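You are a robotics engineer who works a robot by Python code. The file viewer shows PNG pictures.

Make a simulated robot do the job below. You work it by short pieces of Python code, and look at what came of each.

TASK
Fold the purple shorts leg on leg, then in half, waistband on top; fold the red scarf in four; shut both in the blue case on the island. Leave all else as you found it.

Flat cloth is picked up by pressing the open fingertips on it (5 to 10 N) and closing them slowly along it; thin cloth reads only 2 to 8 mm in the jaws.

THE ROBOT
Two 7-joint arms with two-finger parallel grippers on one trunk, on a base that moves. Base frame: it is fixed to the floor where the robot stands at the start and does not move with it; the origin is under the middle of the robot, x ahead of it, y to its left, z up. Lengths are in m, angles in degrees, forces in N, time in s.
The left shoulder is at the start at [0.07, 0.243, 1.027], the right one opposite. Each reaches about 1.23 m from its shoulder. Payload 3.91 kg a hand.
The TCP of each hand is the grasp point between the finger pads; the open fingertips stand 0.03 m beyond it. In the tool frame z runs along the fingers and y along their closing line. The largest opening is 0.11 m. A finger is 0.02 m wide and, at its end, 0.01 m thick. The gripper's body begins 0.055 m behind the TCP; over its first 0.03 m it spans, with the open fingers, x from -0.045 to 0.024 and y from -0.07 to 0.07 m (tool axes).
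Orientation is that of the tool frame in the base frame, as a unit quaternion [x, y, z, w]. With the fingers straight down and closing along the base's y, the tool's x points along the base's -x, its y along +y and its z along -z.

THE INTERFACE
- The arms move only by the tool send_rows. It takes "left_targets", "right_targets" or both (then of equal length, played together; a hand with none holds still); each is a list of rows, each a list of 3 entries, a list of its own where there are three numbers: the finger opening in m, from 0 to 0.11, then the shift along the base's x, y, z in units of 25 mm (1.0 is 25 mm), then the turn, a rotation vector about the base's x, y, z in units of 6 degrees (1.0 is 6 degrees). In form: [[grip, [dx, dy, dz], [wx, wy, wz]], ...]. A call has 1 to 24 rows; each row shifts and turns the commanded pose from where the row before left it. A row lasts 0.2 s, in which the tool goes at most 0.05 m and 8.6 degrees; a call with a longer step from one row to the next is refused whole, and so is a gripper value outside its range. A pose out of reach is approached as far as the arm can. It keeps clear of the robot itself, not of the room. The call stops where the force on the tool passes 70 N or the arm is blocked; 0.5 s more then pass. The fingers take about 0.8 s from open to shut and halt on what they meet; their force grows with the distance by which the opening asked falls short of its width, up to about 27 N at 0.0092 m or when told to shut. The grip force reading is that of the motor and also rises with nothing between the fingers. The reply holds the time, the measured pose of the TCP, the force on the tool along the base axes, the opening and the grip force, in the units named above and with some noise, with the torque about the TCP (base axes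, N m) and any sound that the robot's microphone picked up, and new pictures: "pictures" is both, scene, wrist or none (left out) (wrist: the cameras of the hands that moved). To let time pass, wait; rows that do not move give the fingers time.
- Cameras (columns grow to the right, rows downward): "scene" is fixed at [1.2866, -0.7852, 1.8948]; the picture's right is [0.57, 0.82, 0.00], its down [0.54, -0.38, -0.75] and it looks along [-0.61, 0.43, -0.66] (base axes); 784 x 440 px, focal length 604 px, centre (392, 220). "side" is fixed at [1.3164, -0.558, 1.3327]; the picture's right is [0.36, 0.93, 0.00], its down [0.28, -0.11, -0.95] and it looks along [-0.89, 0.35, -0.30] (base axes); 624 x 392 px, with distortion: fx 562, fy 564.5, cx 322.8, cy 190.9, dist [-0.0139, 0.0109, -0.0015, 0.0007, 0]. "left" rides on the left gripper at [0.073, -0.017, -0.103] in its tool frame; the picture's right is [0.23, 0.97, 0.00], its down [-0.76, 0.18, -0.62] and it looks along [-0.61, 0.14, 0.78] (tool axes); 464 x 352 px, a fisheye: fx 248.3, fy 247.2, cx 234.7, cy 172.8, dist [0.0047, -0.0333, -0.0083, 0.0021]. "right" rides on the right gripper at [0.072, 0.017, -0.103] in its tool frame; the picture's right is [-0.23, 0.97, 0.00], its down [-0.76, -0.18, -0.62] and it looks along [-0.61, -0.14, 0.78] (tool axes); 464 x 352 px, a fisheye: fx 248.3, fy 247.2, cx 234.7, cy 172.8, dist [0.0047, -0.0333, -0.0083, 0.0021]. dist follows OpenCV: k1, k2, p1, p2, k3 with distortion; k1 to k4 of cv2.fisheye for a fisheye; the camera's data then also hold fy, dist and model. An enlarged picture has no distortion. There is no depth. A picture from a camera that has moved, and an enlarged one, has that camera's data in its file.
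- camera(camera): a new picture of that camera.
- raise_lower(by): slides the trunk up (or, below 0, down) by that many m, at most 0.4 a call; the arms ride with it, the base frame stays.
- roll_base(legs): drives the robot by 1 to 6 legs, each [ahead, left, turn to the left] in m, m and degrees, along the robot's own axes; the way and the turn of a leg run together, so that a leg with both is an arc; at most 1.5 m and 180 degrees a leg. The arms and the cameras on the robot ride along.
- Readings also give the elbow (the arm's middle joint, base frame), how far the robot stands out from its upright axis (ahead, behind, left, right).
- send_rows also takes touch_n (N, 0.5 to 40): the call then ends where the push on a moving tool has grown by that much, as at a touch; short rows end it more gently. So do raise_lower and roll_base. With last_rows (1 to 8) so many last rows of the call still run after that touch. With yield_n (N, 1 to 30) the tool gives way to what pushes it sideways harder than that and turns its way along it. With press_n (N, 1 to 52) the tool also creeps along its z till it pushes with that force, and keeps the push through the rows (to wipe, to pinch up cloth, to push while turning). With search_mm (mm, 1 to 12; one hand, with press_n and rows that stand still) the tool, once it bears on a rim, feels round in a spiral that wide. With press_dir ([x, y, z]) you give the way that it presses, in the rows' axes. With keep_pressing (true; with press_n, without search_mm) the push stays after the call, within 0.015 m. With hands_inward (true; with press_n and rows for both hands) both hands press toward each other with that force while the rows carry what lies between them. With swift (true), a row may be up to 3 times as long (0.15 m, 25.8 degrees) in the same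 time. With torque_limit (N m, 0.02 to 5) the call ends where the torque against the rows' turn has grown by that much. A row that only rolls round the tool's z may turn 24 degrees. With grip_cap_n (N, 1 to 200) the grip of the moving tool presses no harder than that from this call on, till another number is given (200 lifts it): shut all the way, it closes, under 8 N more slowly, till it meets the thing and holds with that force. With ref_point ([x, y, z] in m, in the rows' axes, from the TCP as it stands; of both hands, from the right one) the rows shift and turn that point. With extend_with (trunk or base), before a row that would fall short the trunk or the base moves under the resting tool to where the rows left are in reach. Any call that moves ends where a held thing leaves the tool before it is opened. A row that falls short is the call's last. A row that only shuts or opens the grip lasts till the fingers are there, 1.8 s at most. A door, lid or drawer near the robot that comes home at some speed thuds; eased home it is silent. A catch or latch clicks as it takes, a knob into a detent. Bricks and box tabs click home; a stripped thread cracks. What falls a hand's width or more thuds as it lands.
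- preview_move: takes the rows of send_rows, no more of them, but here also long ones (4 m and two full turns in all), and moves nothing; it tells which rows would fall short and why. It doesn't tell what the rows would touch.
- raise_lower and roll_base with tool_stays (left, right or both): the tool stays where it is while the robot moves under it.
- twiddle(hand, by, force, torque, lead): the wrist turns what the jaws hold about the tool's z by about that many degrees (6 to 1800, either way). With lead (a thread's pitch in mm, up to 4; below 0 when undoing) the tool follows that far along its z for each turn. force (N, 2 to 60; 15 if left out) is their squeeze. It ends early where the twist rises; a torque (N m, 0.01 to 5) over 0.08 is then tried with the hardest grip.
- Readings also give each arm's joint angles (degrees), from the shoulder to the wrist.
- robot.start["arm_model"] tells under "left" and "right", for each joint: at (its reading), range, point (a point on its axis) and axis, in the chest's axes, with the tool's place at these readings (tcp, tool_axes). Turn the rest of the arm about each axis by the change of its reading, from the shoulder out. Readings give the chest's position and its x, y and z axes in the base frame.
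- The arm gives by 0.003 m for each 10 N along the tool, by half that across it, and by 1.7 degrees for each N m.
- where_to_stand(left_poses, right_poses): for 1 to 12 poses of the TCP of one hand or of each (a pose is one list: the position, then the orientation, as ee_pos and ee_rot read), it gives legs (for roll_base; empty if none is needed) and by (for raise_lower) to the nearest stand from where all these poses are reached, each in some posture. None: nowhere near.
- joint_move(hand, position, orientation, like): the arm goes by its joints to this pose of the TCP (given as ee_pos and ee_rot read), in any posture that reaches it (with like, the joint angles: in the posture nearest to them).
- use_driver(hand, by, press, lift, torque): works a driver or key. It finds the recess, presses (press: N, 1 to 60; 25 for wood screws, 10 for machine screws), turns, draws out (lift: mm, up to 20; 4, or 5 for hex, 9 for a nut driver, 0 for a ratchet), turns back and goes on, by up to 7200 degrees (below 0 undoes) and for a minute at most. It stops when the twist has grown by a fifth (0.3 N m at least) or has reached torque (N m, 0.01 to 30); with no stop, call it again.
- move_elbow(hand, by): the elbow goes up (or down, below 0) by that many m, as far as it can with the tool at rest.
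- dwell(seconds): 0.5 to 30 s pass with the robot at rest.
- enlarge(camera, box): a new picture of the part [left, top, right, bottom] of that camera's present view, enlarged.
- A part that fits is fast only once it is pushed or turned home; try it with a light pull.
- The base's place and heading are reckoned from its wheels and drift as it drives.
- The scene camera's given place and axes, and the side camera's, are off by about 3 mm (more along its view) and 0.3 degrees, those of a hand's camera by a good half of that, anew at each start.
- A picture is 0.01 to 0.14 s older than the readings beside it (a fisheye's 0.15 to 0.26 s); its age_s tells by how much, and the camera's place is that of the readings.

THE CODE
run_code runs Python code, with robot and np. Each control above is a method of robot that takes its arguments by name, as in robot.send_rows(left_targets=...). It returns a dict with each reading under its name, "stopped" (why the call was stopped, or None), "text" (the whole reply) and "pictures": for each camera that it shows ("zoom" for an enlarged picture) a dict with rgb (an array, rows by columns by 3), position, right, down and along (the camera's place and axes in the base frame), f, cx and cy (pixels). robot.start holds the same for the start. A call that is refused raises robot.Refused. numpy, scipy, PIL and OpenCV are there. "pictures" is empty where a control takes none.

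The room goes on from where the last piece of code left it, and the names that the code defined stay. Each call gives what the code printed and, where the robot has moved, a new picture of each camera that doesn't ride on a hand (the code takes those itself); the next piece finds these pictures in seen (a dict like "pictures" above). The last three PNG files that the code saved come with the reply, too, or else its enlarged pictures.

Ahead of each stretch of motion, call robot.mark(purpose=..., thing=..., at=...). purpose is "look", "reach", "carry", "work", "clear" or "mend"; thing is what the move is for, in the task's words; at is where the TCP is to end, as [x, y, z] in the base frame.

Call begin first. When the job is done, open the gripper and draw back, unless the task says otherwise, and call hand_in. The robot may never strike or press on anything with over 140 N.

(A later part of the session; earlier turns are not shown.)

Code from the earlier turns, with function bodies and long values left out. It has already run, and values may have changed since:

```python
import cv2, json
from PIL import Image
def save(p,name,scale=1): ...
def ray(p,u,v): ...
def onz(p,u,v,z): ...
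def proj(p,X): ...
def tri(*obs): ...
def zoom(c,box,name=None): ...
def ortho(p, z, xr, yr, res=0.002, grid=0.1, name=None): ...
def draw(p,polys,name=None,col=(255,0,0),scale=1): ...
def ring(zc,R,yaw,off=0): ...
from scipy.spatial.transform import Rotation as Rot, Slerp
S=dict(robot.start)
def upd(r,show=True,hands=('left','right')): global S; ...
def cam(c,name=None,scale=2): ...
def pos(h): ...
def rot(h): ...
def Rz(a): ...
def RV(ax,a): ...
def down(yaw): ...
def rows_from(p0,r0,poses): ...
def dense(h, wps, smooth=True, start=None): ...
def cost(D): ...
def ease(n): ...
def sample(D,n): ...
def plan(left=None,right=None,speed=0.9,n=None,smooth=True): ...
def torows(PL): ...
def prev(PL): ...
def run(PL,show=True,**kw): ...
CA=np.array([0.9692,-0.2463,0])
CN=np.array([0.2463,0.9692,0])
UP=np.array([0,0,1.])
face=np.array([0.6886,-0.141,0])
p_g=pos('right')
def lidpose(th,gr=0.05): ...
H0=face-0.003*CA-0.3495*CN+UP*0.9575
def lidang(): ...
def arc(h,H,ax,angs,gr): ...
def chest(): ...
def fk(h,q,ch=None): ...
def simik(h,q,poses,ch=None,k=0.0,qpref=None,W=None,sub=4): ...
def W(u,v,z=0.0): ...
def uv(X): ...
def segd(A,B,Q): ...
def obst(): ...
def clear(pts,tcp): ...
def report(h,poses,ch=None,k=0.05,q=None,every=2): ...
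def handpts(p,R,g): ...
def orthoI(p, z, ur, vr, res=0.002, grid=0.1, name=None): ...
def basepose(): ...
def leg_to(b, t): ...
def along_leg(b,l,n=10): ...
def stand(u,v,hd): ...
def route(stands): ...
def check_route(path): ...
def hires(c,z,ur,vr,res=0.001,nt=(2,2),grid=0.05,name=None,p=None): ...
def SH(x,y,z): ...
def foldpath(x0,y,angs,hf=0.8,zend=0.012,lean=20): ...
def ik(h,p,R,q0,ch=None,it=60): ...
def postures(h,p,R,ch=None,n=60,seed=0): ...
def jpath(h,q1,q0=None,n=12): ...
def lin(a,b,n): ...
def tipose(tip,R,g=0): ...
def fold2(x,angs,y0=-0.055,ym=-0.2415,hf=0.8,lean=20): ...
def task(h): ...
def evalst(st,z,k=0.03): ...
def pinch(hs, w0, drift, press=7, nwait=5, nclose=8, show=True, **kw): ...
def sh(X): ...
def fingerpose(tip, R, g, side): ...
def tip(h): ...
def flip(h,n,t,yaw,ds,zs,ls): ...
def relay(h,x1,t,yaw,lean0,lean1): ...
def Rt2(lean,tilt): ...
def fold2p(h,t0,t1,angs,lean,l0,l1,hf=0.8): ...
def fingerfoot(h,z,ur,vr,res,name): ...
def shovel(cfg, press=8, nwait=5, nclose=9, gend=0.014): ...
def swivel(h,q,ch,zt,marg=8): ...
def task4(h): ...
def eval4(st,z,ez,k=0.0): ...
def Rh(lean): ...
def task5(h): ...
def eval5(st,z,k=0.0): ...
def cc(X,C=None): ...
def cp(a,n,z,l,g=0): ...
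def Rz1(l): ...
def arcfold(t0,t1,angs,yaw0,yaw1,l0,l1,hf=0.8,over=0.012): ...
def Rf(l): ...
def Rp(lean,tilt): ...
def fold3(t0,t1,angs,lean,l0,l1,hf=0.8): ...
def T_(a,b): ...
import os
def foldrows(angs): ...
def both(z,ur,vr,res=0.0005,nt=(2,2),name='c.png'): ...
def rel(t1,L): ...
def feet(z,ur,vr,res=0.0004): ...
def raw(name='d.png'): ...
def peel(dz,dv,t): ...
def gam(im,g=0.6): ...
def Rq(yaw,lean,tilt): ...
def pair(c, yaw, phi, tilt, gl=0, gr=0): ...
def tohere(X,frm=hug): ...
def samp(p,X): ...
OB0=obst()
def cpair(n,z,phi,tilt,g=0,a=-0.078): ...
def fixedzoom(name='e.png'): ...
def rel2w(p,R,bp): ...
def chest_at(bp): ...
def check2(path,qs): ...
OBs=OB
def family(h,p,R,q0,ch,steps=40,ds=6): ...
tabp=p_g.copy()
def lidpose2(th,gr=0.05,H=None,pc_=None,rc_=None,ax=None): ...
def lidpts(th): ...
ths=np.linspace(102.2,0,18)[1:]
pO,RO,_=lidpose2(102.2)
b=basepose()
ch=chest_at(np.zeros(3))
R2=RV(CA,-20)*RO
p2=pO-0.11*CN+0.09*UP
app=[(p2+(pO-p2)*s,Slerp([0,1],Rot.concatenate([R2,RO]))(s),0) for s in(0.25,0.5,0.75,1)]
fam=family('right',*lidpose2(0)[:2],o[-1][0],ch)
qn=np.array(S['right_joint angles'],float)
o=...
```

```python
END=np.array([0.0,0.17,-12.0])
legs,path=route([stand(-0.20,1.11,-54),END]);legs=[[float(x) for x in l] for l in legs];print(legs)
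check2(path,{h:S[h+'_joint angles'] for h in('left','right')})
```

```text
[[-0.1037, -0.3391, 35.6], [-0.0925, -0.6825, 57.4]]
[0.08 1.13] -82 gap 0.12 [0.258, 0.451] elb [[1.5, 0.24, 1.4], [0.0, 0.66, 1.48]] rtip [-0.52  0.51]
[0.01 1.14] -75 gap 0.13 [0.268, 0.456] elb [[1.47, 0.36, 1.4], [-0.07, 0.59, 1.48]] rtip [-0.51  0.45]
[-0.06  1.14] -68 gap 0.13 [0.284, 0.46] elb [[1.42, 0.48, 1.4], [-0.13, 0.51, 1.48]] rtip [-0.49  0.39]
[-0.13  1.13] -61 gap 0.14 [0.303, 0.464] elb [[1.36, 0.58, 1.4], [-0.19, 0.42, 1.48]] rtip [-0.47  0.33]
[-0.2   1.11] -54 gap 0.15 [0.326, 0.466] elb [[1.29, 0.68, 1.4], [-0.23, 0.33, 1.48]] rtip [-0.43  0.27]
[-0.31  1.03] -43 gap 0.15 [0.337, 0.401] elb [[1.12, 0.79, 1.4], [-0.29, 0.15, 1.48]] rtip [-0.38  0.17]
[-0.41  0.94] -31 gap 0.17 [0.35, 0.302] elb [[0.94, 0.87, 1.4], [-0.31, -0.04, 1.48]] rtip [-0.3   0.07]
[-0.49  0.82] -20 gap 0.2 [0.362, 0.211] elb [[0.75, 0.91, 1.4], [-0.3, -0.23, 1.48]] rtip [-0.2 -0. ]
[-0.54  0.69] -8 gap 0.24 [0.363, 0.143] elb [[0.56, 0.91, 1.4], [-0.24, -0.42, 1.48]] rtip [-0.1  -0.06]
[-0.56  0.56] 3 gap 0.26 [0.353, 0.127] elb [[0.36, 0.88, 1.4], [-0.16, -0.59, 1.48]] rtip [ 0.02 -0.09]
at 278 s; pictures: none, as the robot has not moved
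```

```python
sc=cam('scene');d1=onz(sc,178,306,0.01);d2=onz(sc,180,192,0.01);print(d1,d2)
a=fk('right',S['right_joint angles'])
el=np.array([Rz(bb[2]-b[2]).apply(a[2][3]-np.array([b[0],b[1],0]))+np.array([bb[0],bb[1],0]) for bb in path])*[1,1,0]
gap=segd(d1*[1,1,0],d2*[1,1,0],el);print('elbow to door',gap)
if gap>0.22:
    robot.mark(purpose="reach",thing="blue case",at=[float(x) for x in Rz(END[2]-b[2]).apply(pos('right')-np.array([b[0],b[1],0]))+np.array([END[0],END[1],0])])
    r=upd(robot.roll_base(legs=legs),True,('left','right'));print(basepose())
    a_,b_=raw()
```

```text
[-0.51940287 -0.57861171  0.01      ] [-1.22570215 -0.30915513  0.01      ]
elbow to door 0.31797682584860776
t 285.0 stopped: None
  left [0.609, 0.3829, 1.2697] [-0.602, 0.78, -0.104, -0.135] F [0.8, 0.8, 0.5] w 0.0397 g 0.1 elb [0.349, 0.867, 1.404] q [86.2, 78.9, -80.3, 126.3, -73.8, 80.7, -43.6]
  right [0.3189, -0.6204, 1.3995] [-0.368, 0.617, 0.353, 0.599] F [-0.6, 0.1, 0.5] w 0.0907 g 0.1 elb [-0.229, -0.577, 1.482] q [52.4, 104.0, -61.3, 96.0, 7.1, 81.6, 80.7]
  > cut short: leg 2
[ -0.0448   0.1763 -14.1   ]
at 285 s; pictures: scene, side, d.png
```

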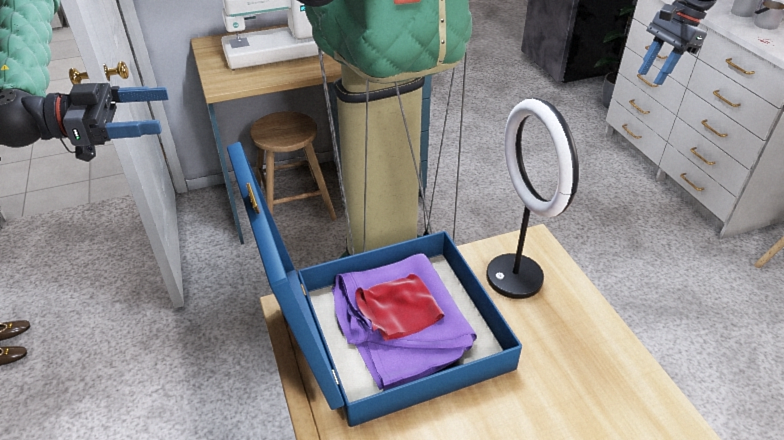

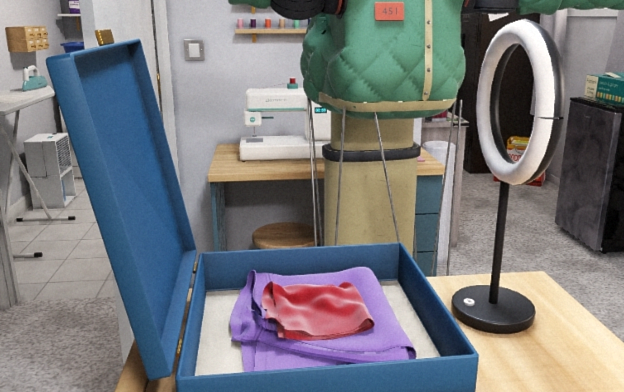

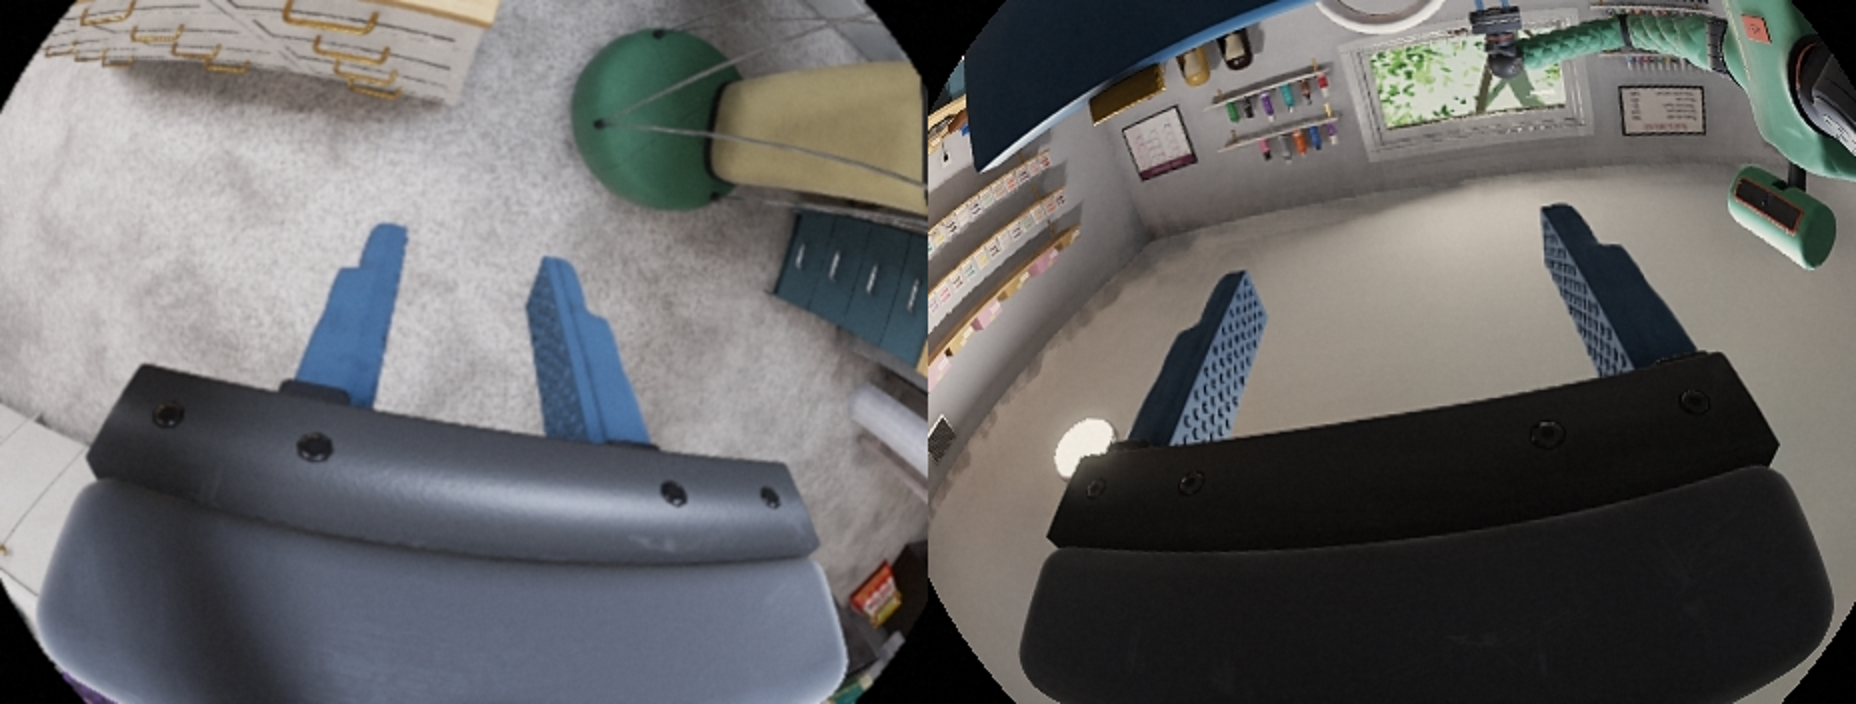

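```python
print(r['text'])
sc=cam('scene');sd=cam('side')
for h in('right','left'):
    for s_ in(1,-1):
        X=pos(h)+rot(h).apply([0,s_*(S[h+'_width']/2+0.005),0.03]);print(h,s_,X.round(4),proj(sc,X).round(1))
zA=zoom('scene',(60,60,200,170),'a.png');zB=zoom('scene',(600,0,740,110),'b.png')
zC=zoom('right',(0,0,160,110),'c.png')
```

```text
t: 285.0
left_ee_pos: [0.609, 0.3829, 1.2697]
left_ee_rot: [-0.602, 0.78, -0.104, -0.135]
left_contact_force: [0.8, 0.8, 0.5]
left_torque: [-0.08, 0.09, -0.04]
left_width: 0.0397
left_grip_force: 0.1
left_joint angles: [86.2, 78.9, -80.3, 126.3, -73.8, 80.7, -43.6]
left_elbow: [0.349, 0.867, 1.404]
right_ee_pos: [0.3189, -0.6204, 1.3995]
right_ee_rot: [-0.368, 0.617, 0.353, 0.599]
right_contact_force: [-0.6, 0.1, 0.5]
right_torque: [-0.04, 0.04, -0.07]
right_width: 0.0907
right_grip_force: 0.1
right_joint angles: [52.4, 104.0, -61.3, 96.0, 7.1, 81.6, 80.7]
right_elbow: [-0.229, -0.577, 1.482]
trunk travel left (down, up): [-0.852, 0.088]
robot x, y, heading: [-0.0448, 0.1763, -14.1]
stands out: [0.64, 0.27, 0.85, 0.92]
chest position: [-0.0352, 0.1723, 1.4066]
chest axes: [[0.9697, -0.2444, -0.0049], [0.2444, 0.9697, 0.0008], [0.0045, -0.002, 1.0]]
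cut short: leg 2
right 1 [ 0.2891 -0.5699  1.3983] [160.6  71.8]
right -1 [ 0.3775 -0.6182  1.3988] [149.4 101.8]
left 1 [0.5824 0.3795 1.2415] [635.8  70.3]
left -1 [0.6305 0.3669 1.2414] [650.1  80.5]
at 285 s; pictures: a.png, b.png, c.png
```

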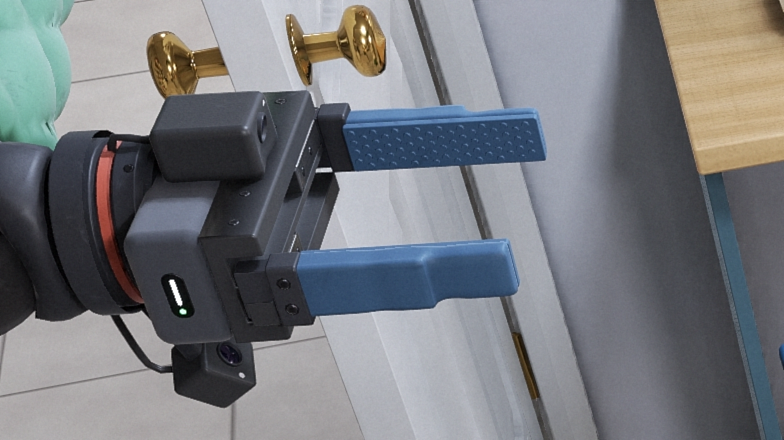

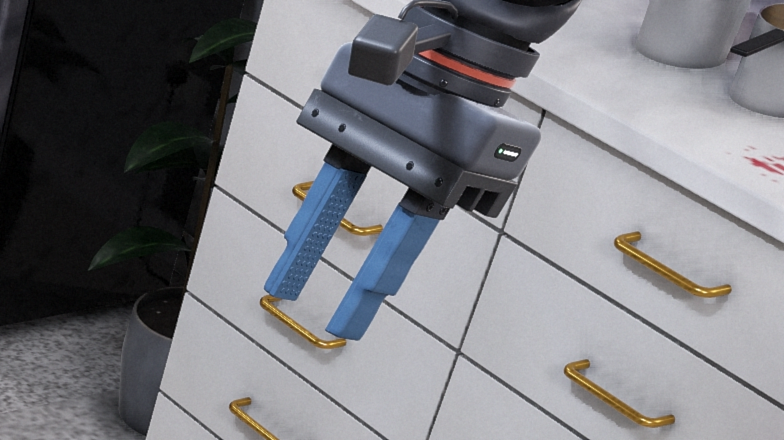

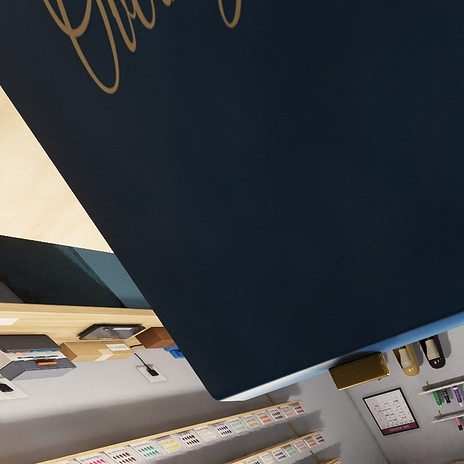

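```python
obs=[('right',1,zA,(542,132)),('right',-1,zA,(514,267)),('left',1,zB,(281,296)),('left',-1,zB,(345,337))]
A_=[];B_=[]
for h,s_,p,q in obs:
    X=pos(h)+rot(h).apply([0,s_*(S[h+'_width']/2+0.005),0.03]);Y=onz(p,*q,X[2]);print(h,s_,X.round(4),Y.round(4),(Y-X).round(4));A_.append(X);B_.append(Y)
A_=np.array(A_)[:,:2];B_=np.array(B_)[:,:2]
def fit2(A_,B_):
    a0=A_.mean(0);b0=B_.mean(0);Ac=A_-a0;Bc=B_-b0
    th=np.degrees(np.arctan2((Ac[:,0]*Bc[:,1]-Ac[:,1]*Bc[:,0]).sum(),(Ac*Bc).sum()))
    t=np.append(b0,0)-Rz(th).apply(np.append(a0,0));return th,t
th_,t_=fit2(B_,A_)   # true -> odometry
print(th_,t_,[(Rz(th_).apply(np.append(y,0))+t_)[:2]-x for x,y in zip(A_,B_)])
def t2o(X): return Rz(th_).apply(X)+t_
tabO=H0+RV(CA,102.2).apply(tabp-H0);print(tabO,t2o(tabO),proj(zC,t2o(tabO)))
# tab corners
for a in(-0.03,0.03):
    for n in(-0.0085,0.0085):
        X=H0+RV(CA,102.2).apply(np.array([face[0],face[1],0.966])+a*CA+(0.0085+n)*CN-H0);print(a,n,proj(zC,t2o(X)).round(0),proj(sd,X).round(1))
print(cc(face),cc(p_g),cc(H0))
```

```text
right 1 [ 0.2891 -0.5699  1.3983] [ 0.366  -0.585   1.3983] [ 0.0769 -0.015   0.    ]
right -1 [ 0.3775 -0.6182  1.3988] [ 0.4584 -0.6282  1.3988] [ 0.0809 -0.01    0.    ]
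left 1 [0.5824 0.3795 1.2415] [0.6018 0.377  1.2415] [ 0.0194 -0.0025  0.    ]
left -1 [0.6305 0.3669 1.2414] [0.6515 0.3673 1.2414] [0.021  0.0005 0.    ]
-3.4117003775781187 [-0.04165208  0.03745768  0.        ] [array([-0.00025252,  0.00167173]), array([0.00107463, 0.00132492]), array([-0.00085397, -0.00151995]), array([ 3.18639865e-05, -1.47669716e-03])]
[ 0.57852285 -0.56189289  1.31289979] [ 0.50240708 -0.55786739  1.31289979] [356.94417389 368.22248685]
-0.03 -0.0085 [373. 336.] [102.7  45. ]
-0.03 0.0085 [383. 362.] [98.1 30.9]
0.03 -0.0085 [319. 356.] [89.5 47.7]
0.03 0.0085 [329. 379.] [84.4 32.4]
[0.003  0.1705 0.    ] [-0.      0.1864  0.9839] [ 0.     -0.179   0.9575]
at 285 s; pictures: none, as the robot has not moved
```

```python
zD=zoom('side',(70,15,150,65),'a.png');zE=zoom('scene',(215,170,295,220),'b.png')
def tabbox(th,dn=0,da=0):
    return np.array([H0+RV(CA,th).apply(np.array([face[0],face[1],z])+(a+da)*CA+n*CN-H0)+dn*CN for a in(-0.033,0.027) for n in(0,0.017) for z in(0.961,0.971)])
ims=[]
for p in(zD,zE):
    im=p['rgb'].copy()
    for th,col in((102.2,(255,0,0)),(100,(0,255,0))):
        for q in proj(p,tabbox(th)): cv2.circle(im,(int(round(q[0])),int(round(q[1]))),2,col,-1)
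    ims.append(np.array(Image.fromarray(im).resize((int(im.shape[1]*600/im.shape[0]),600),Image.BICUBIC)))
Image.fromarray(np.hstack(ims)).save('c.png');os.remove('a.png');os.remove('b.png')
print([p['rgb'].shape for p in(zD,zE)])
```

```text
[(388, 624, 3), (440, 784, 3)]
at 285 s; pictures: none, as the robot has not moved
```

View c.png

```text
The path c.png is not an absolute path, it should start with `/`. Maybe you meant /c.png?
```

```python
print(os.getcwd());Image.fromarray(np.hstack(ims)).save('tab1.png')
```

```text
/workdir/runs/start0
at 285 s; pictures: none, as the robot has not moved
```

View /workdir/runs/start0/tab1.png

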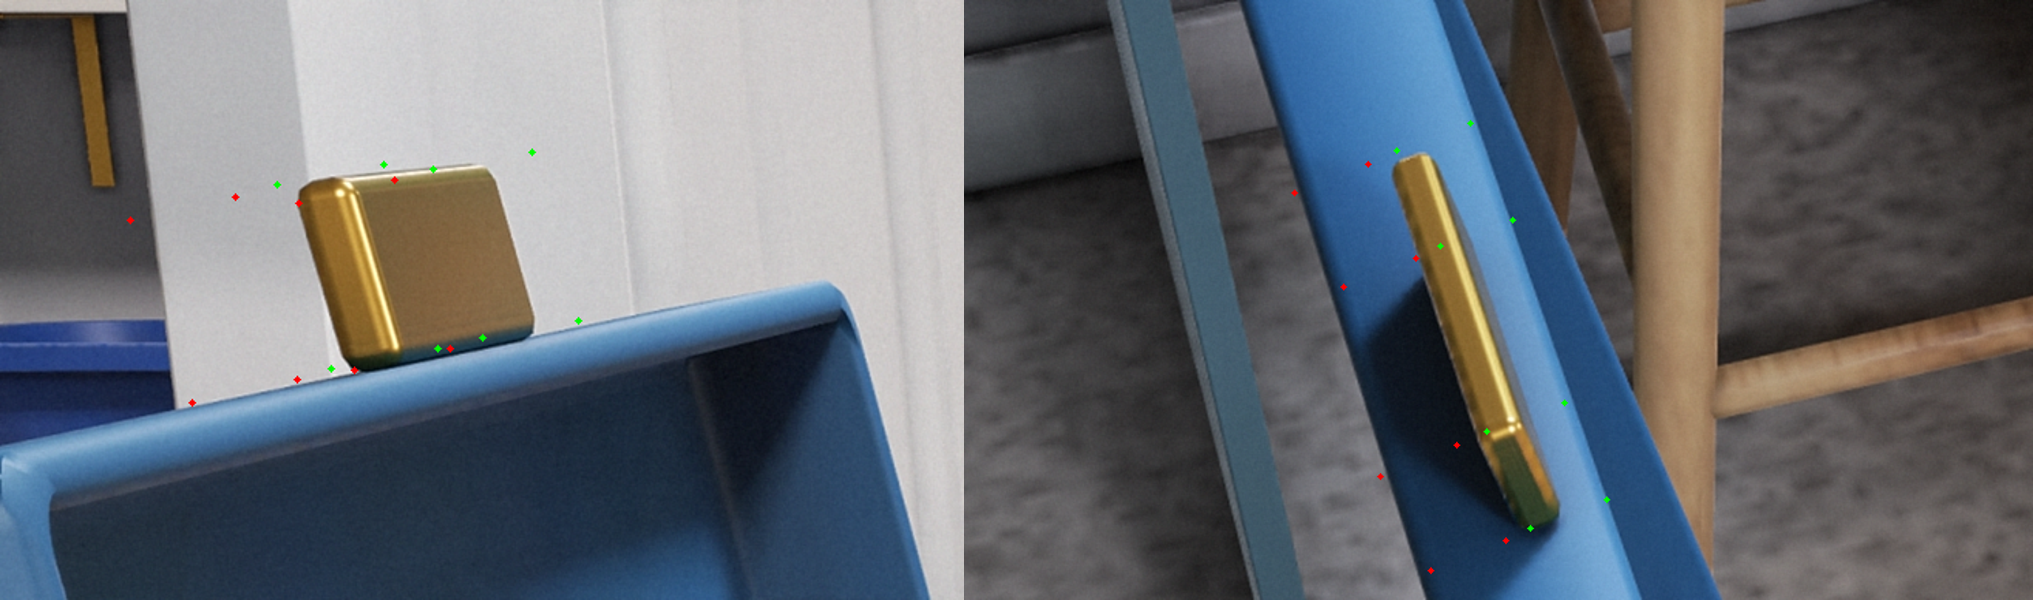

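```python
zF=zoom('side',(150,275,230,365),'a.png');zG=zoom('scene',(285,275,355,395),'b.png')
ims=[]
for p in(zF,zG):
    im=p['rgb'].copy()
    for q in proj(p,np.array([H0+a*CA for a in np.linspace(-0.17,0.17,18)])): cv2.circle(im,(int(round(q[0])),int(round(q[1]))),1,(255,0,0),-1)
    ims.append(np.array(Image.fromarray(im).resize((int(im.shape[1]*540/im.shape[0]),540),Image.BICUBIC)))
Image.fromarray(np.hstack(ims)).save('c.png');os.remove('a.png');os.remove('b.png')
def LP(th,gr=0.05):
    p,R,_=lidpose2(th);return (t2o(p),Rz(th_)*R,gr)
OB={k:(t2o(Q),r_) for k,(Q,r_) in OB0.items()}
pG,RG,_=LP(100)
preG=pG-RG.apply([0,0,0.072])
PL=plan(right=[(preG,RG,0.086)],speed=0.85)
allp={'right':PL['right'][1::2]+[(pG,RG,0.086)]+[LP(t) for t in np.linspace(100,0,14)[1:]]}
print(prev(allp)['text'])
report('right',allp['right'],k=0,every=2);
```

```text
n 17 every row is in reach
every row is in reach
0 [ 52.  97. -61.  91.   8.  84.  80.] elb [-0.53 -0.23  1.45] err 0.0 0.0 {'ring': np.float64(0.522), 'lid': np.float64(0.119)}
2 [ 52.  79. -61.  76.  10.  92.  80.] elb [-0.4  -0.21  1.34] err 0.0 0.0 {'ring': np.float64(0.522), 'lid': np.float64(0.07)}
4 [ 56.  78. -61.  88.   3.  79.  83.] elb [-0.38 -0.21  1.34] err 0.0 0.0 {'ring': np.float64(0.497), 'lid': np.float64(-0.04)}
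6 [ 62.  76. -63.  97. -14.  67.  93.] elb [-0.36 -0.2   1.35] err 0.0 0.0 {'ring': np.float64(0.4), 'lid': np.float64(-0.029)}
8 [ 68.  72. -68. 104. -34.  60. 107.] elb [-0.32 -0.19  1.35] err 0.0 0.0 {'ring': np.float64(0.301), 'lid': np.float64(-0.006)}
10 [ 74.  65. -76. 108. -55.  57. 123.] elb [-0.26 -0.16  1.35] err 0.0 0.0 {'ring': np.float64(0.209), 'lid': np.float64(-0.012)}
12 [ 77.  57. -84. 109. -74.  59. 138.] elb [-0.2  -0.12  1.34] err 0.0 0.0 {'ring': np.float64(0.137), 'lid': np.float64(-0.014)}
14 [ 79.  49. -92. 107. -89.  63. 149.] elb [-0.14 -0.06  1.33] err 0.0 0.0 {'ring': np.float64(0.069), 'lid': np.float64(-0.02)}
16 [  78.   41. -100.  102. -101.   69.  157.] elb [-0.1  -0.    1.31] err 0.0 0.0 {'ring': np.float64(0.035), 'lid': np.float64(-0.028)}
at 285 s; pictures: scene, side, c.png
```

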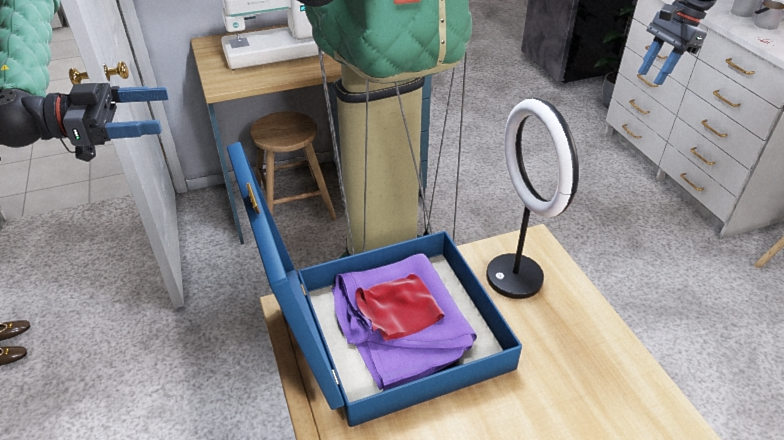

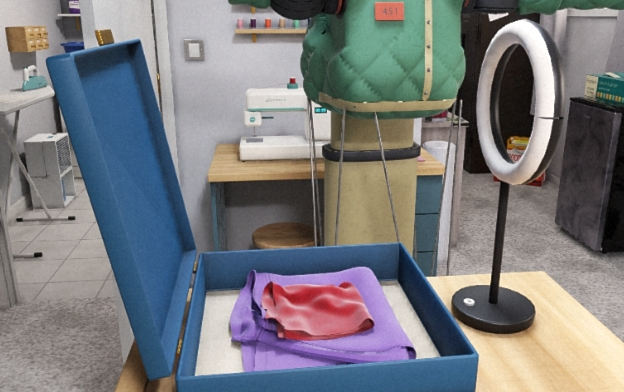

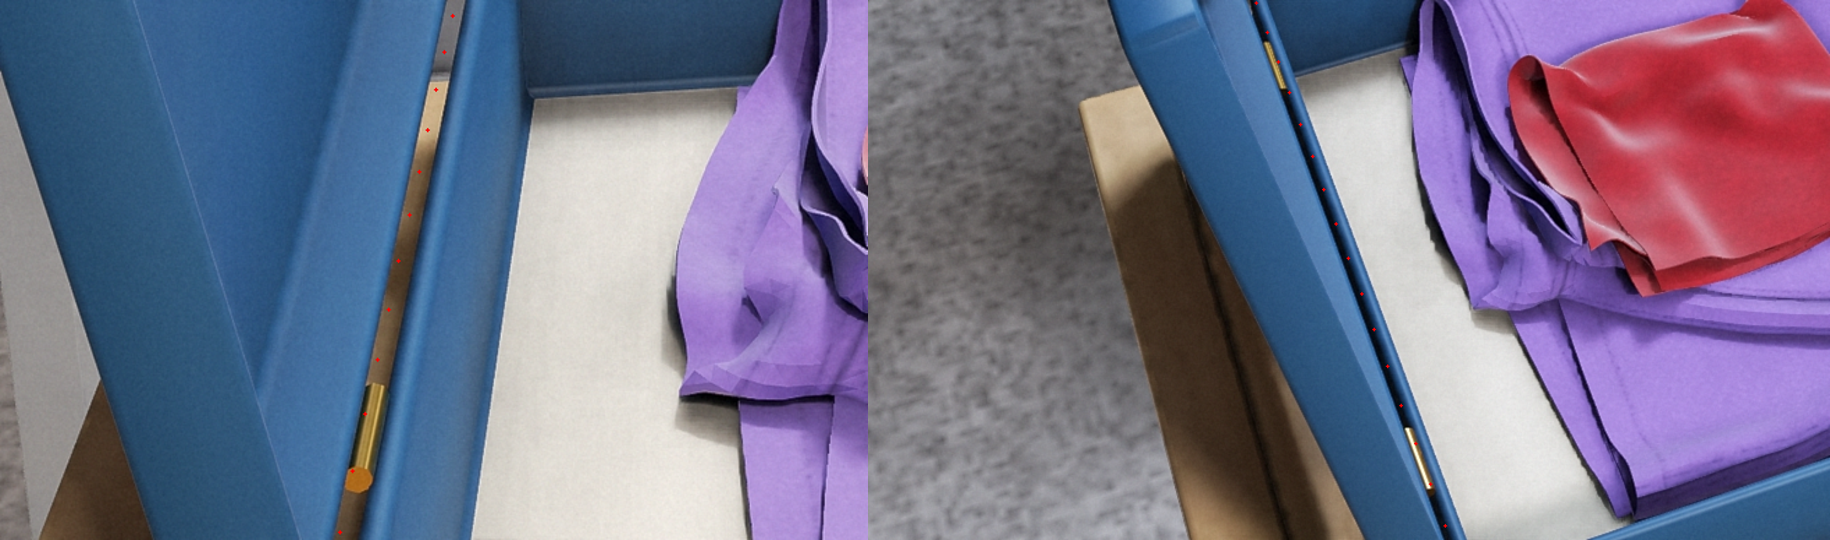

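```python
robot.mark(purpose="reach",thing="blue case",at=[float(x) for x in pG])
run(PL)
p=cam('right')
tb=np.array([t2o(x) for x in tabbox(100)]);q=proj(p,tb);c_=q.mean(0);print(q.round(1))
zH=zoom('right',(int(c_[0]-70),int(max(c_[1]-50,0)),int(c_[0]+70),int(max(c_[1]-50,0)+140)))
im=zH['rgb'].copy()
def tabc(th): return np.array([t2o(H0+RV(CA,th).apply(np.array([face[0],face[1],z])+a*CA+n*CN-H0)) for a in(-0.033,0.027) for n in(0,0.0165) for z in(0.9635,0.9685)])
for q in proj(zH,tabc(100)): cv2.circle(im,(int(round(q[0])),int(round(q[1]))),1,(255,0,0),-1)
Image.fromarray(im).resize((928,928),Image.BICUBIC).save('d.png');print(proj(zH,tabc(100)).round(1))
zA=zoom('scene',(130,140,290,240),'a.png')
for s_ in(1,-1):
    X=pos('right')+rot('right').apply([0,s_*(S['right_width']/2+0.005),0.03]);print(s_,proj(zA,Rz(-th_).apply(X-t_)).round(1))
```

```text
t 287.5 stopped: None
  right [0.4819, -0.6293, 1.2903] [-0.358, 0.485, 0.47, 0.645] F [-0.7, 0.1, 0.2] w 0.0878 g 0.0 elb [-0.037, -0.613, 1.329] q [50.9, 77.5, -59.2, 75.5, 9.8, 93.1, 80.5]
  > right joints allow a turn about the tool's z of: [90.0, -300.0]
[[268.5  70.3]
 [270.3  74.7]
 [271.6  88.4]
 [273.4  93.5]
 [196.9  85.7]
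 [195.6  90.7]
 [202.7 102.7]
 [201.7 108.3]]
[[336.  131.9]
 [338.6 139.5]
 [343.1 191.6]
 [345.7 199.8]
 [115.4 184.2]
 [113.7 192.4]
 [134.5 238.6]
 [133.2 247.3]]
1 [399.9 232.4]
-1 [443.1 405.7]
at 287 s; pictures: scene, side, d.png, a.png
```

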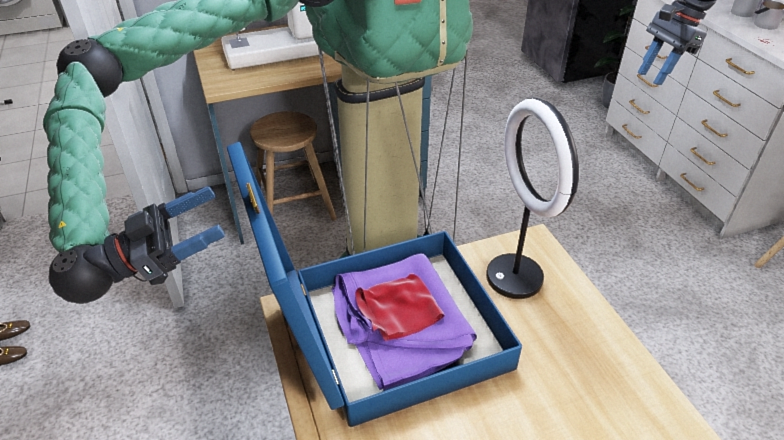

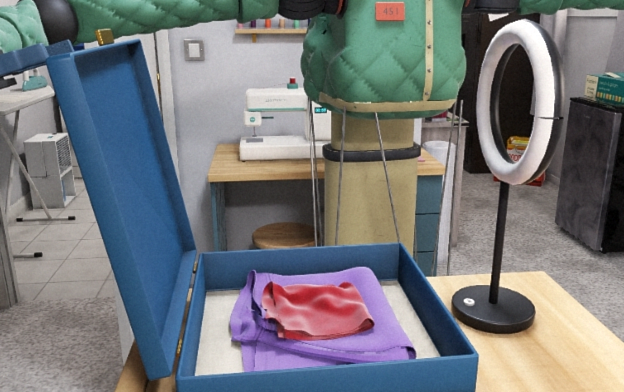

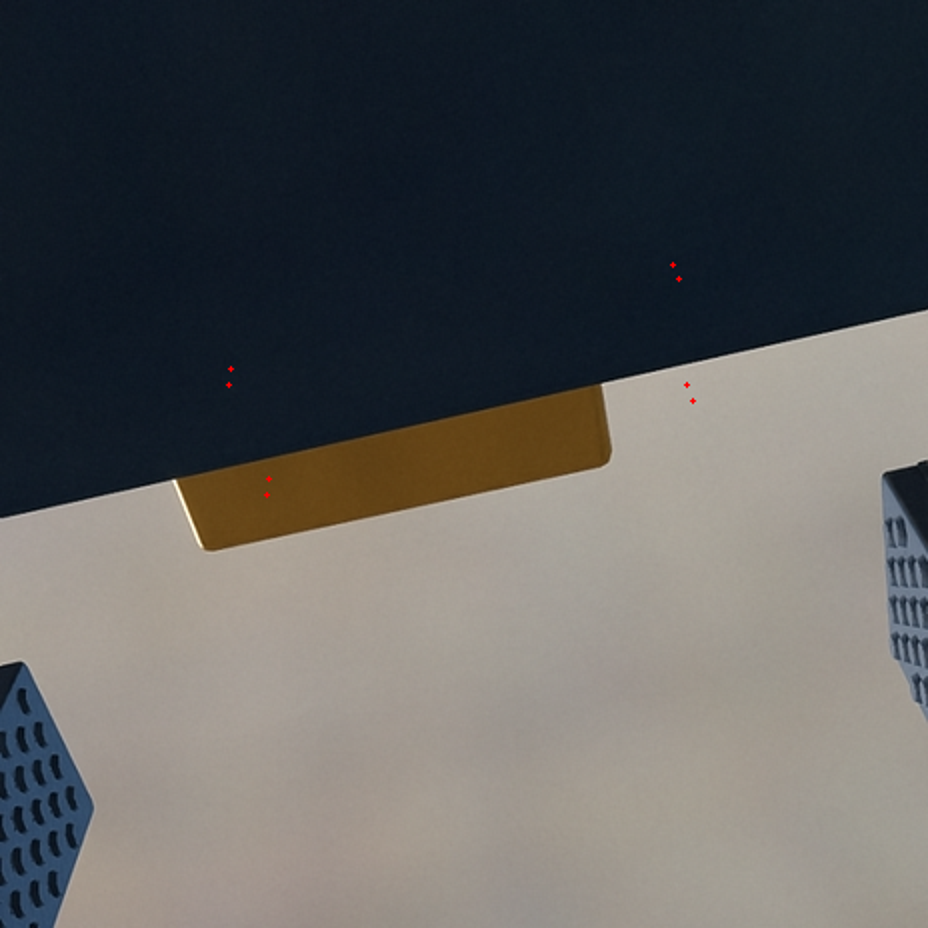

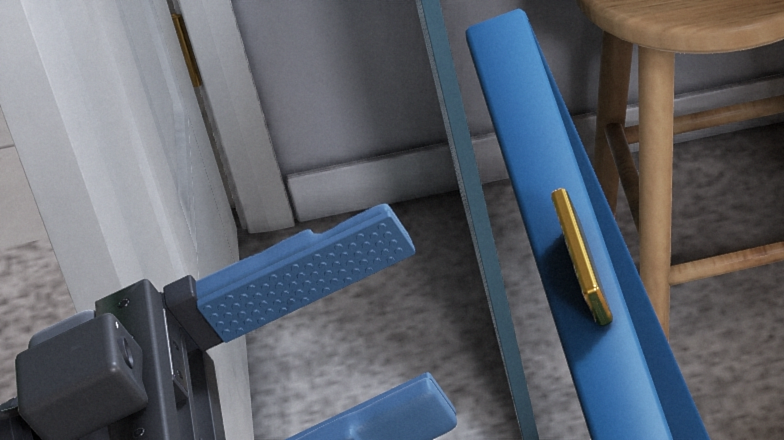

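```python
c1=tri((zC,389,375),(zH,306,231.5));c2=tri((zC,337,391),(zH,101.5,276))
print(c1,c2,np.linalg.norm(c1[0]-c2[0]));print(tabc(100)[[3,7]])
zS=zoom('side',(0,20,120,95),'a.png')
for s_ in(1,-1):
    X=pos('right')+rot('right').apply([0,s_*(S['right_width']/2+0.005),0.03]);print(s_,proj(zS,Rz(-th_).apply(X-t_)).round(1),Rz(-th_).apply(X-t_))
p=cam('right');im=p['rgb'].copy()
e=RV(CA,100).apply(CN);nn=RV(CA,100).apply(UP)
for a in np.linspace(-0.1735,0.1735,15):
    q=proj(p,t2o(H0+a*CA+0.3495*e+0.0235*nn));cv2.circle(im,(int(round(q[0])),int(round(q[1]))),1,(255,0,0),-1)
Image.fromarray(im).resize((928,704),Image.BICUBIC).save('d.png')
print(S['chest position'],S['chest axes'],fk('right',S['right_joint angles'])[0],pos('right'))
```

```text
(array([ 0.4883, -0.5419,  1.3232]), [0.0002, 0.0002]) (array([ 0.5457, -0.5614,  1.323 ]), [0.0007, 0.0007]) 0.060622190656557384
[[ 0.47722604 -0.53814542  1.31603173]
 [ 0.53439553 -0.55635786  1.31603173]]
1 [344.6 123.3] [ 0.52191006 -0.59445704  1.29821411]
-1 [200.5 143. ] [ 0.61673192 -0.61840112  1.2987929 ]
[-0.0326, 0.1713, 1.4066] [[0.9696, -0.2447, -0.0068], [0.2447, 0.9696, 0.0013], [0.0063, -0.0029, 1.0]] [ 0.47686874 -0.62396635  1.29811661] [ 0.4819 -0.6293  1.2903]
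at 287 s; pictures: a.png, d.png
```

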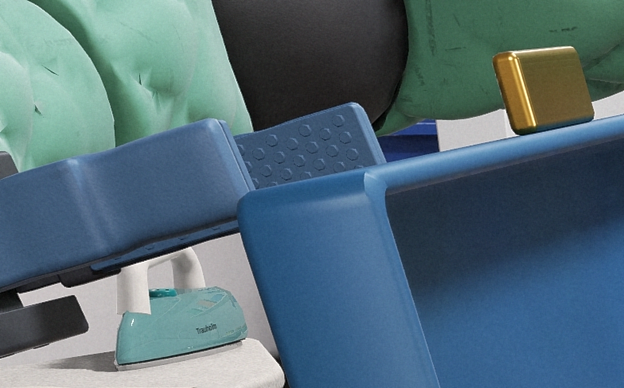

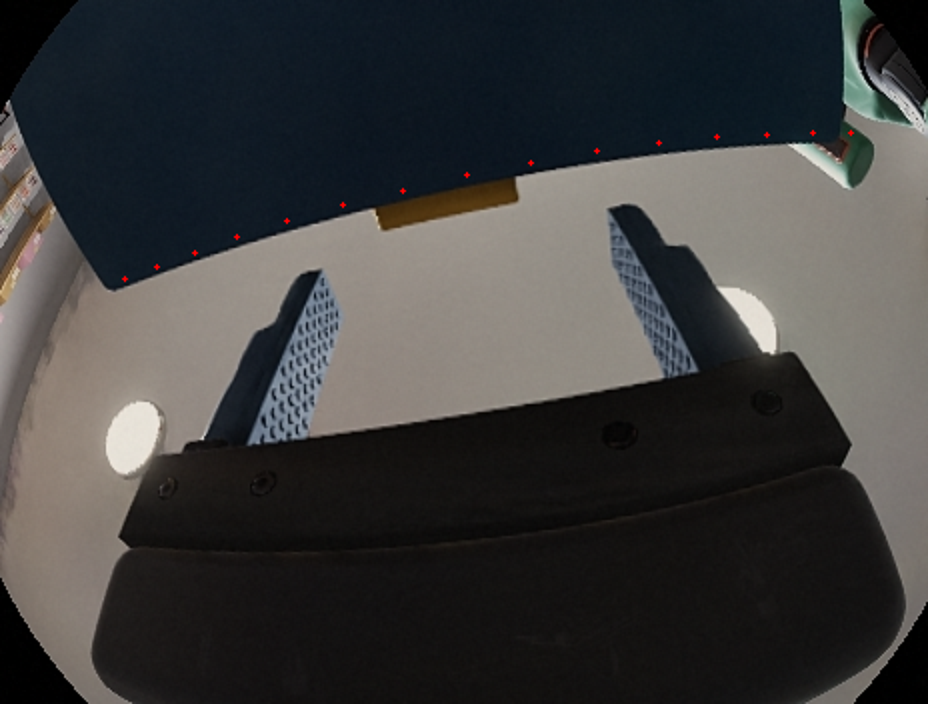

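```python
from scipy.optimize import least_squares
zL=zoom('right',(0,30,130,160),'a.png');zR=zoom('right',(340,0,460,120),'b.png')
Image.fromarray(np.hstack([gam(zL['rgb'],0.7),gam(zR['rgb'],0.7)])).resize((1856,928),Image.BICUBIC).save('c.png');os.remove('a.png');os.remove('b.png')
print(zL['rgb'].shape,zR['rgb'].shape)
```

```text
(464, 464, 3) (464, 464, 3)
at 287 s; pictures: c.png
```

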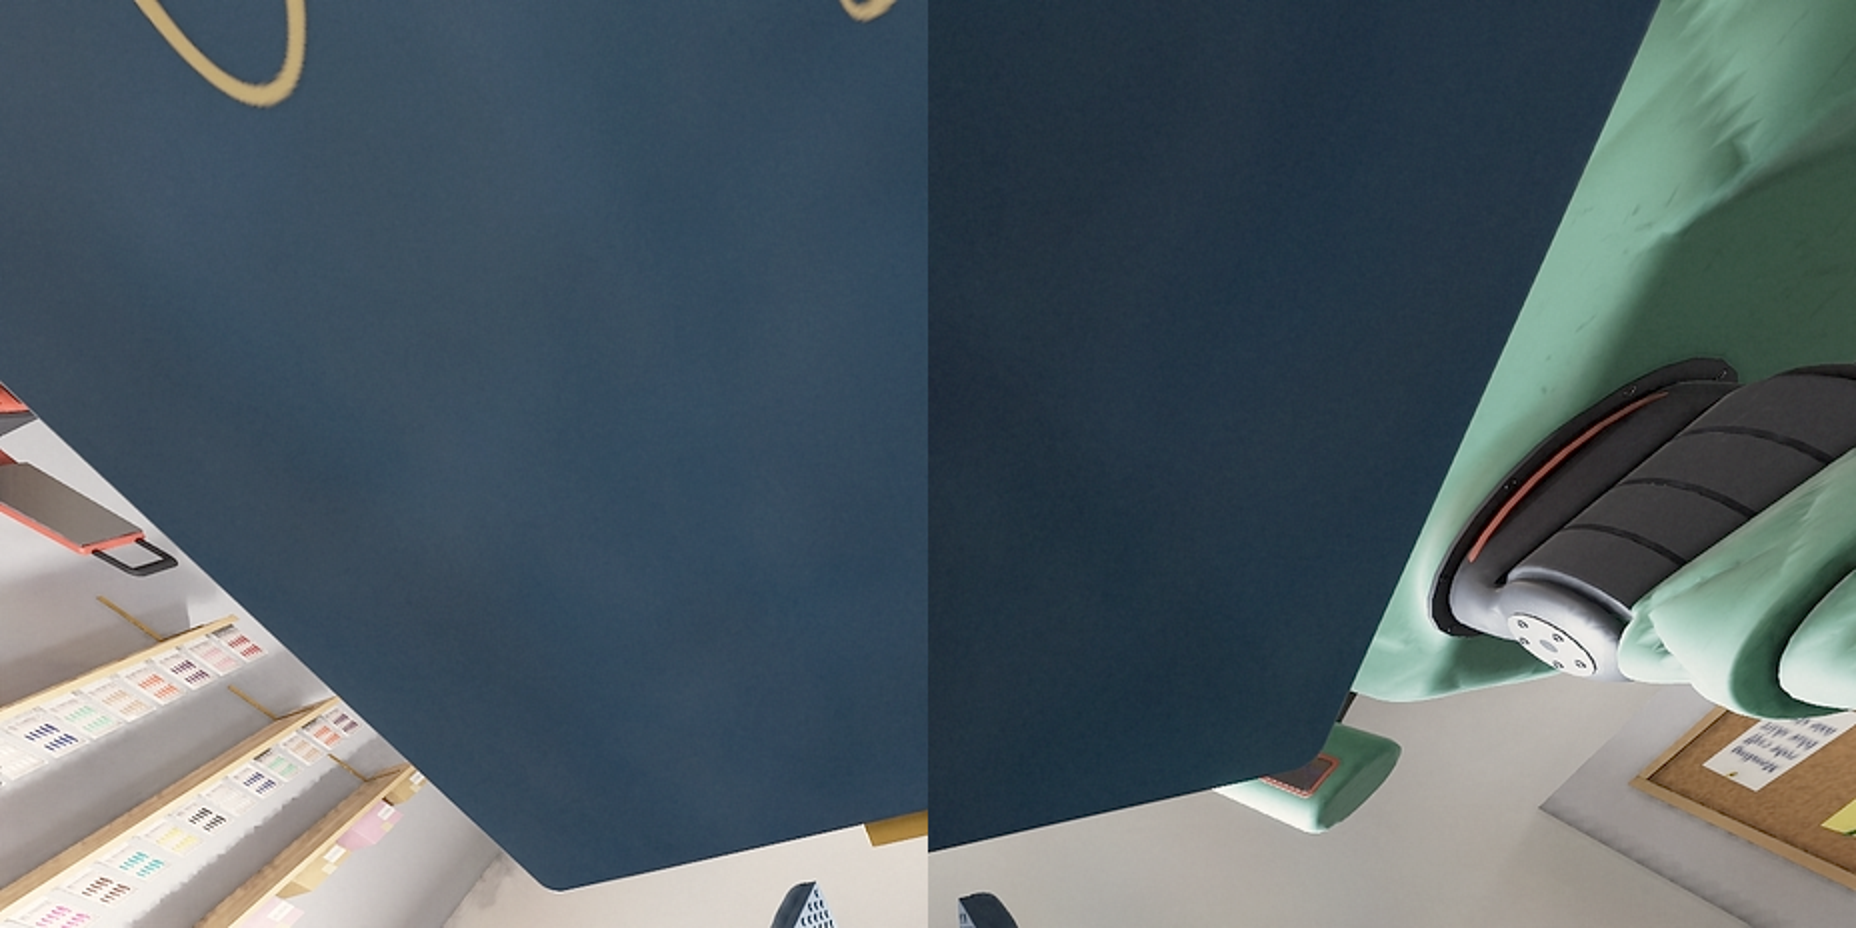

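```python
def ray(p,u,v):
    d=np.array(p['along'])+(u-p['cx'])/p['f']*np.array(p['right'])+(v-p['cy'])/p['f']*np.array(p['down']);return np.array(p['position']),d/np.linalg.norm(d)
E={'pa':[(zL,0,190.5),(zL,250,425),(zC,0,90),(zC,200,385)],'ma':[(zR,(1660-928)/2,0),(zR,(1355-928)/2,345)],'top':[(zL,300,442),(zL,431,412),(zR,0,426),(zR,(1210-928)/2,394),(zH,0,259),(zH,463,155)]}
TC=[(zC,389,375,-1),(zH,306,231.5,-1),(zC,337,391,1),(zH,101.5,276,1)]
def model(x):
    dx,dy,dz,dyaw,th,hw=x
    Ry=Rz(th_+dyaw);A_=Ry.apply(CA);e=Ry.apply(RV(CA,th).apply(CN));nn=Ry.apply(RV(CA,th).apply(UP))
    T0=(c1[0]+c2[0])/2+np.array([dx,dy,dz])   # outer top edge of the tab
    return A_,e,nn,T0,hw
def res(x):
    A_,e,nn,T0,hw=model(x[:6]);F0=T0-x[6]*e+0.0115*nn;out=[]
    L={'pa':(F0+hw*A_,e),'ma':(F0-hw*A_,e),'top':(F0,A_)}
    for k,pts in E.items():
        for p,u,v in pts:
            o,d=ray(p,u,v);n=np.cross(d,L[k][1]);n/=np.linalg.norm(n);out.append((L[k][0]-o)@n)
    for p,u,v,s_ in TC:
        o,d=ray(p,u,v);out+=list(np.cross(T0+s_*0.03*A_-o,d))
    out+=[(x[5]-0.173)*0.3,(x[6]-0.0165)*0.3,(x[4]-100)*0.0003]
    return np.array(out)*1000
s=least_squares(res,[0,0,0,0,100,0.173,0.0165]);print(s.x.round(4),np.abs(s.fun).max().round(2))
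A_,e,nn,T0,hw=model(s.x[:6]);print(T0,tabc(100)[[3,7]].mean(0))
```

```text
[-1.00000e-03 -1.10000e-03 -5.00000e-04 -1.90700e-01  9.99287e+01
  1.79600e-01  1.81000e-02] 1.99
[ 0.51595522 -0.55276791  1.32258604] [ 0.50581079 -0.54725164  1.31603173]
at 287 s; pictures: none, as the robot has not moved
```

```python
DOFF=T0-tabc(100)[[3,7]].mean(0);print(DOFF)
def LQ(th,gr=0.0,dr=0):
    p,R,_=LP(th);er=Rz(th_).apply(RV(CA,th).apply(CN))
    return (p+DOFF*[1,1,0]+UP*DOFF[2]*min(1,np.sin(np.radians(max(min(th,90),0)))**0.7)+dr*er,R,gr)
pG,RG,_=LQ(100)
PL={'right':[(pG-RG.apply([0,0,d_])+f*(pos('right')-(pG-RG.apply([0,0,0.072]))),RG,g_) for d_,f,g_ in[(0.064,0.55,0.086),(0.048,0.1,0.084),(0.030,0,0.082),(0.015,0,0.080),(0.005,0,0.078),(0,0,0.076)]]}
robot.mark(purpose="reach",thing="blue case",at=[float(x) for x in pG])
run(PL)
z1=zoom('right',(130,70,350,260),'d.png');zS=zoom('side',(40,10,160,85),'a.png');zA=zoom('scene',(190,160,310,240),'b.png')
```

```text
[ 0.01014443 -0.00551627  0.00655431]
t 289.5 stopped: None
  right [0.5102, -0.5658, 1.3196] [-0.355, 0.486, 0.47, 0.646] F [-0.7, 0.1, 0.3] w 0.0778 g 0.1 elb [-0.035, -0.614, 1.336] q [54.1, 77.7, -60.7, 83.5, 10.3, 84.4, 80.9]
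  > right joints allow a turn about the tool's z of: [90.0, -310.0]
at 290 s; pictures: scene, side, d.png, a.png, b.png
```

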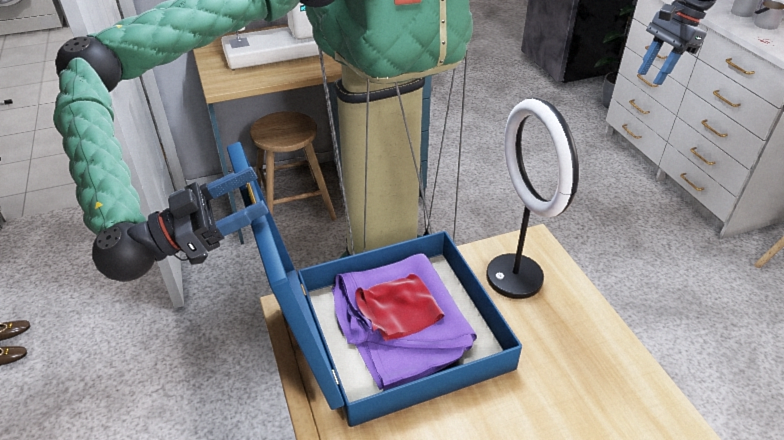

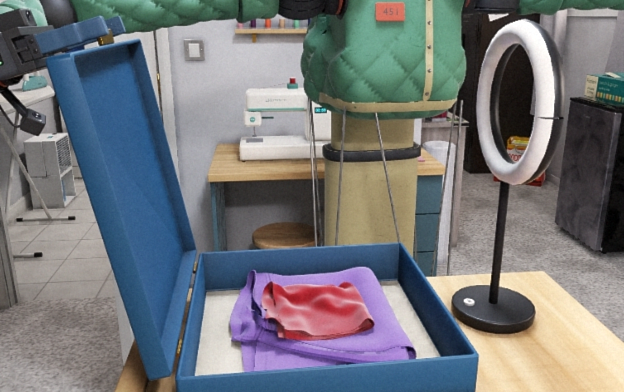

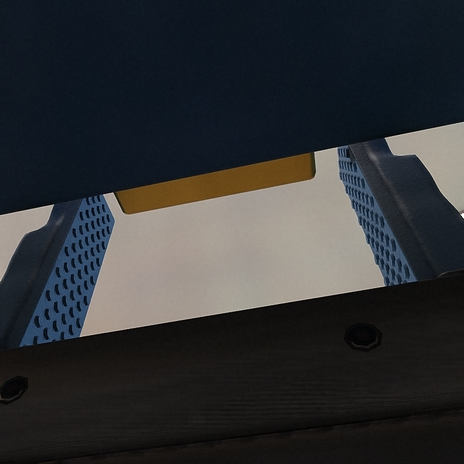

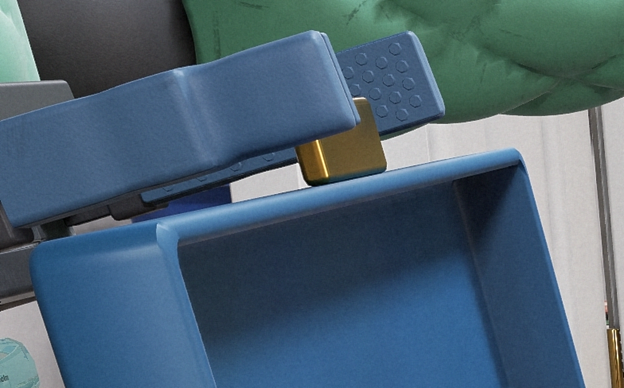

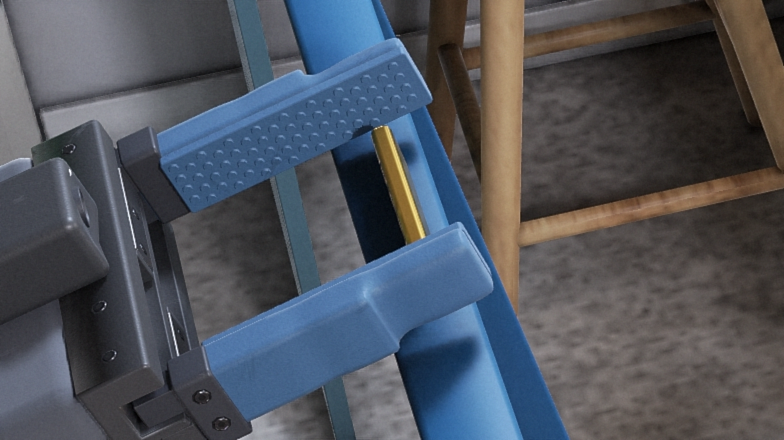

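```python
DR=-0.003
p_,R_,_=LQ(100,0,DR)
PL={'right':[(p_,R_,0.068),(p_,R_,0.0),(p_,R_,0.0)]}
robot.mark(purpose="work",thing="blue case",at=[float(x) for x in p_])
r=run(PL,grip_cap_n=14)
F0=np.array(S['right_contact_force']);print(S.get('right_mean force'),S['right_torque'])
z1=zoom('right',(130,70,350,260),'d.png');zS=zoom('side',(40,10,160,85),'a.png')
```

```text
t 291.0 stopped: None
  right [0.5111, -0.5666, 1.316] [-0.36, 0.485, 0.471, 0.643] F [-1.7, 0.1, 0.8] w 0.06 g 13.6 elb [-0.032, -0.614, 1.333] q [54.2, 77.3, -60.7, 82.8, 9.7, 85.2, 80.9]
  > right joints allow a turn about the tool's z of: [90.0, -310.0]
[-1.85, -0.11, 0.7] [-0.07, 0.04, -0.25]
at 291 s; pictures: scene, side, d.png, a.png
```

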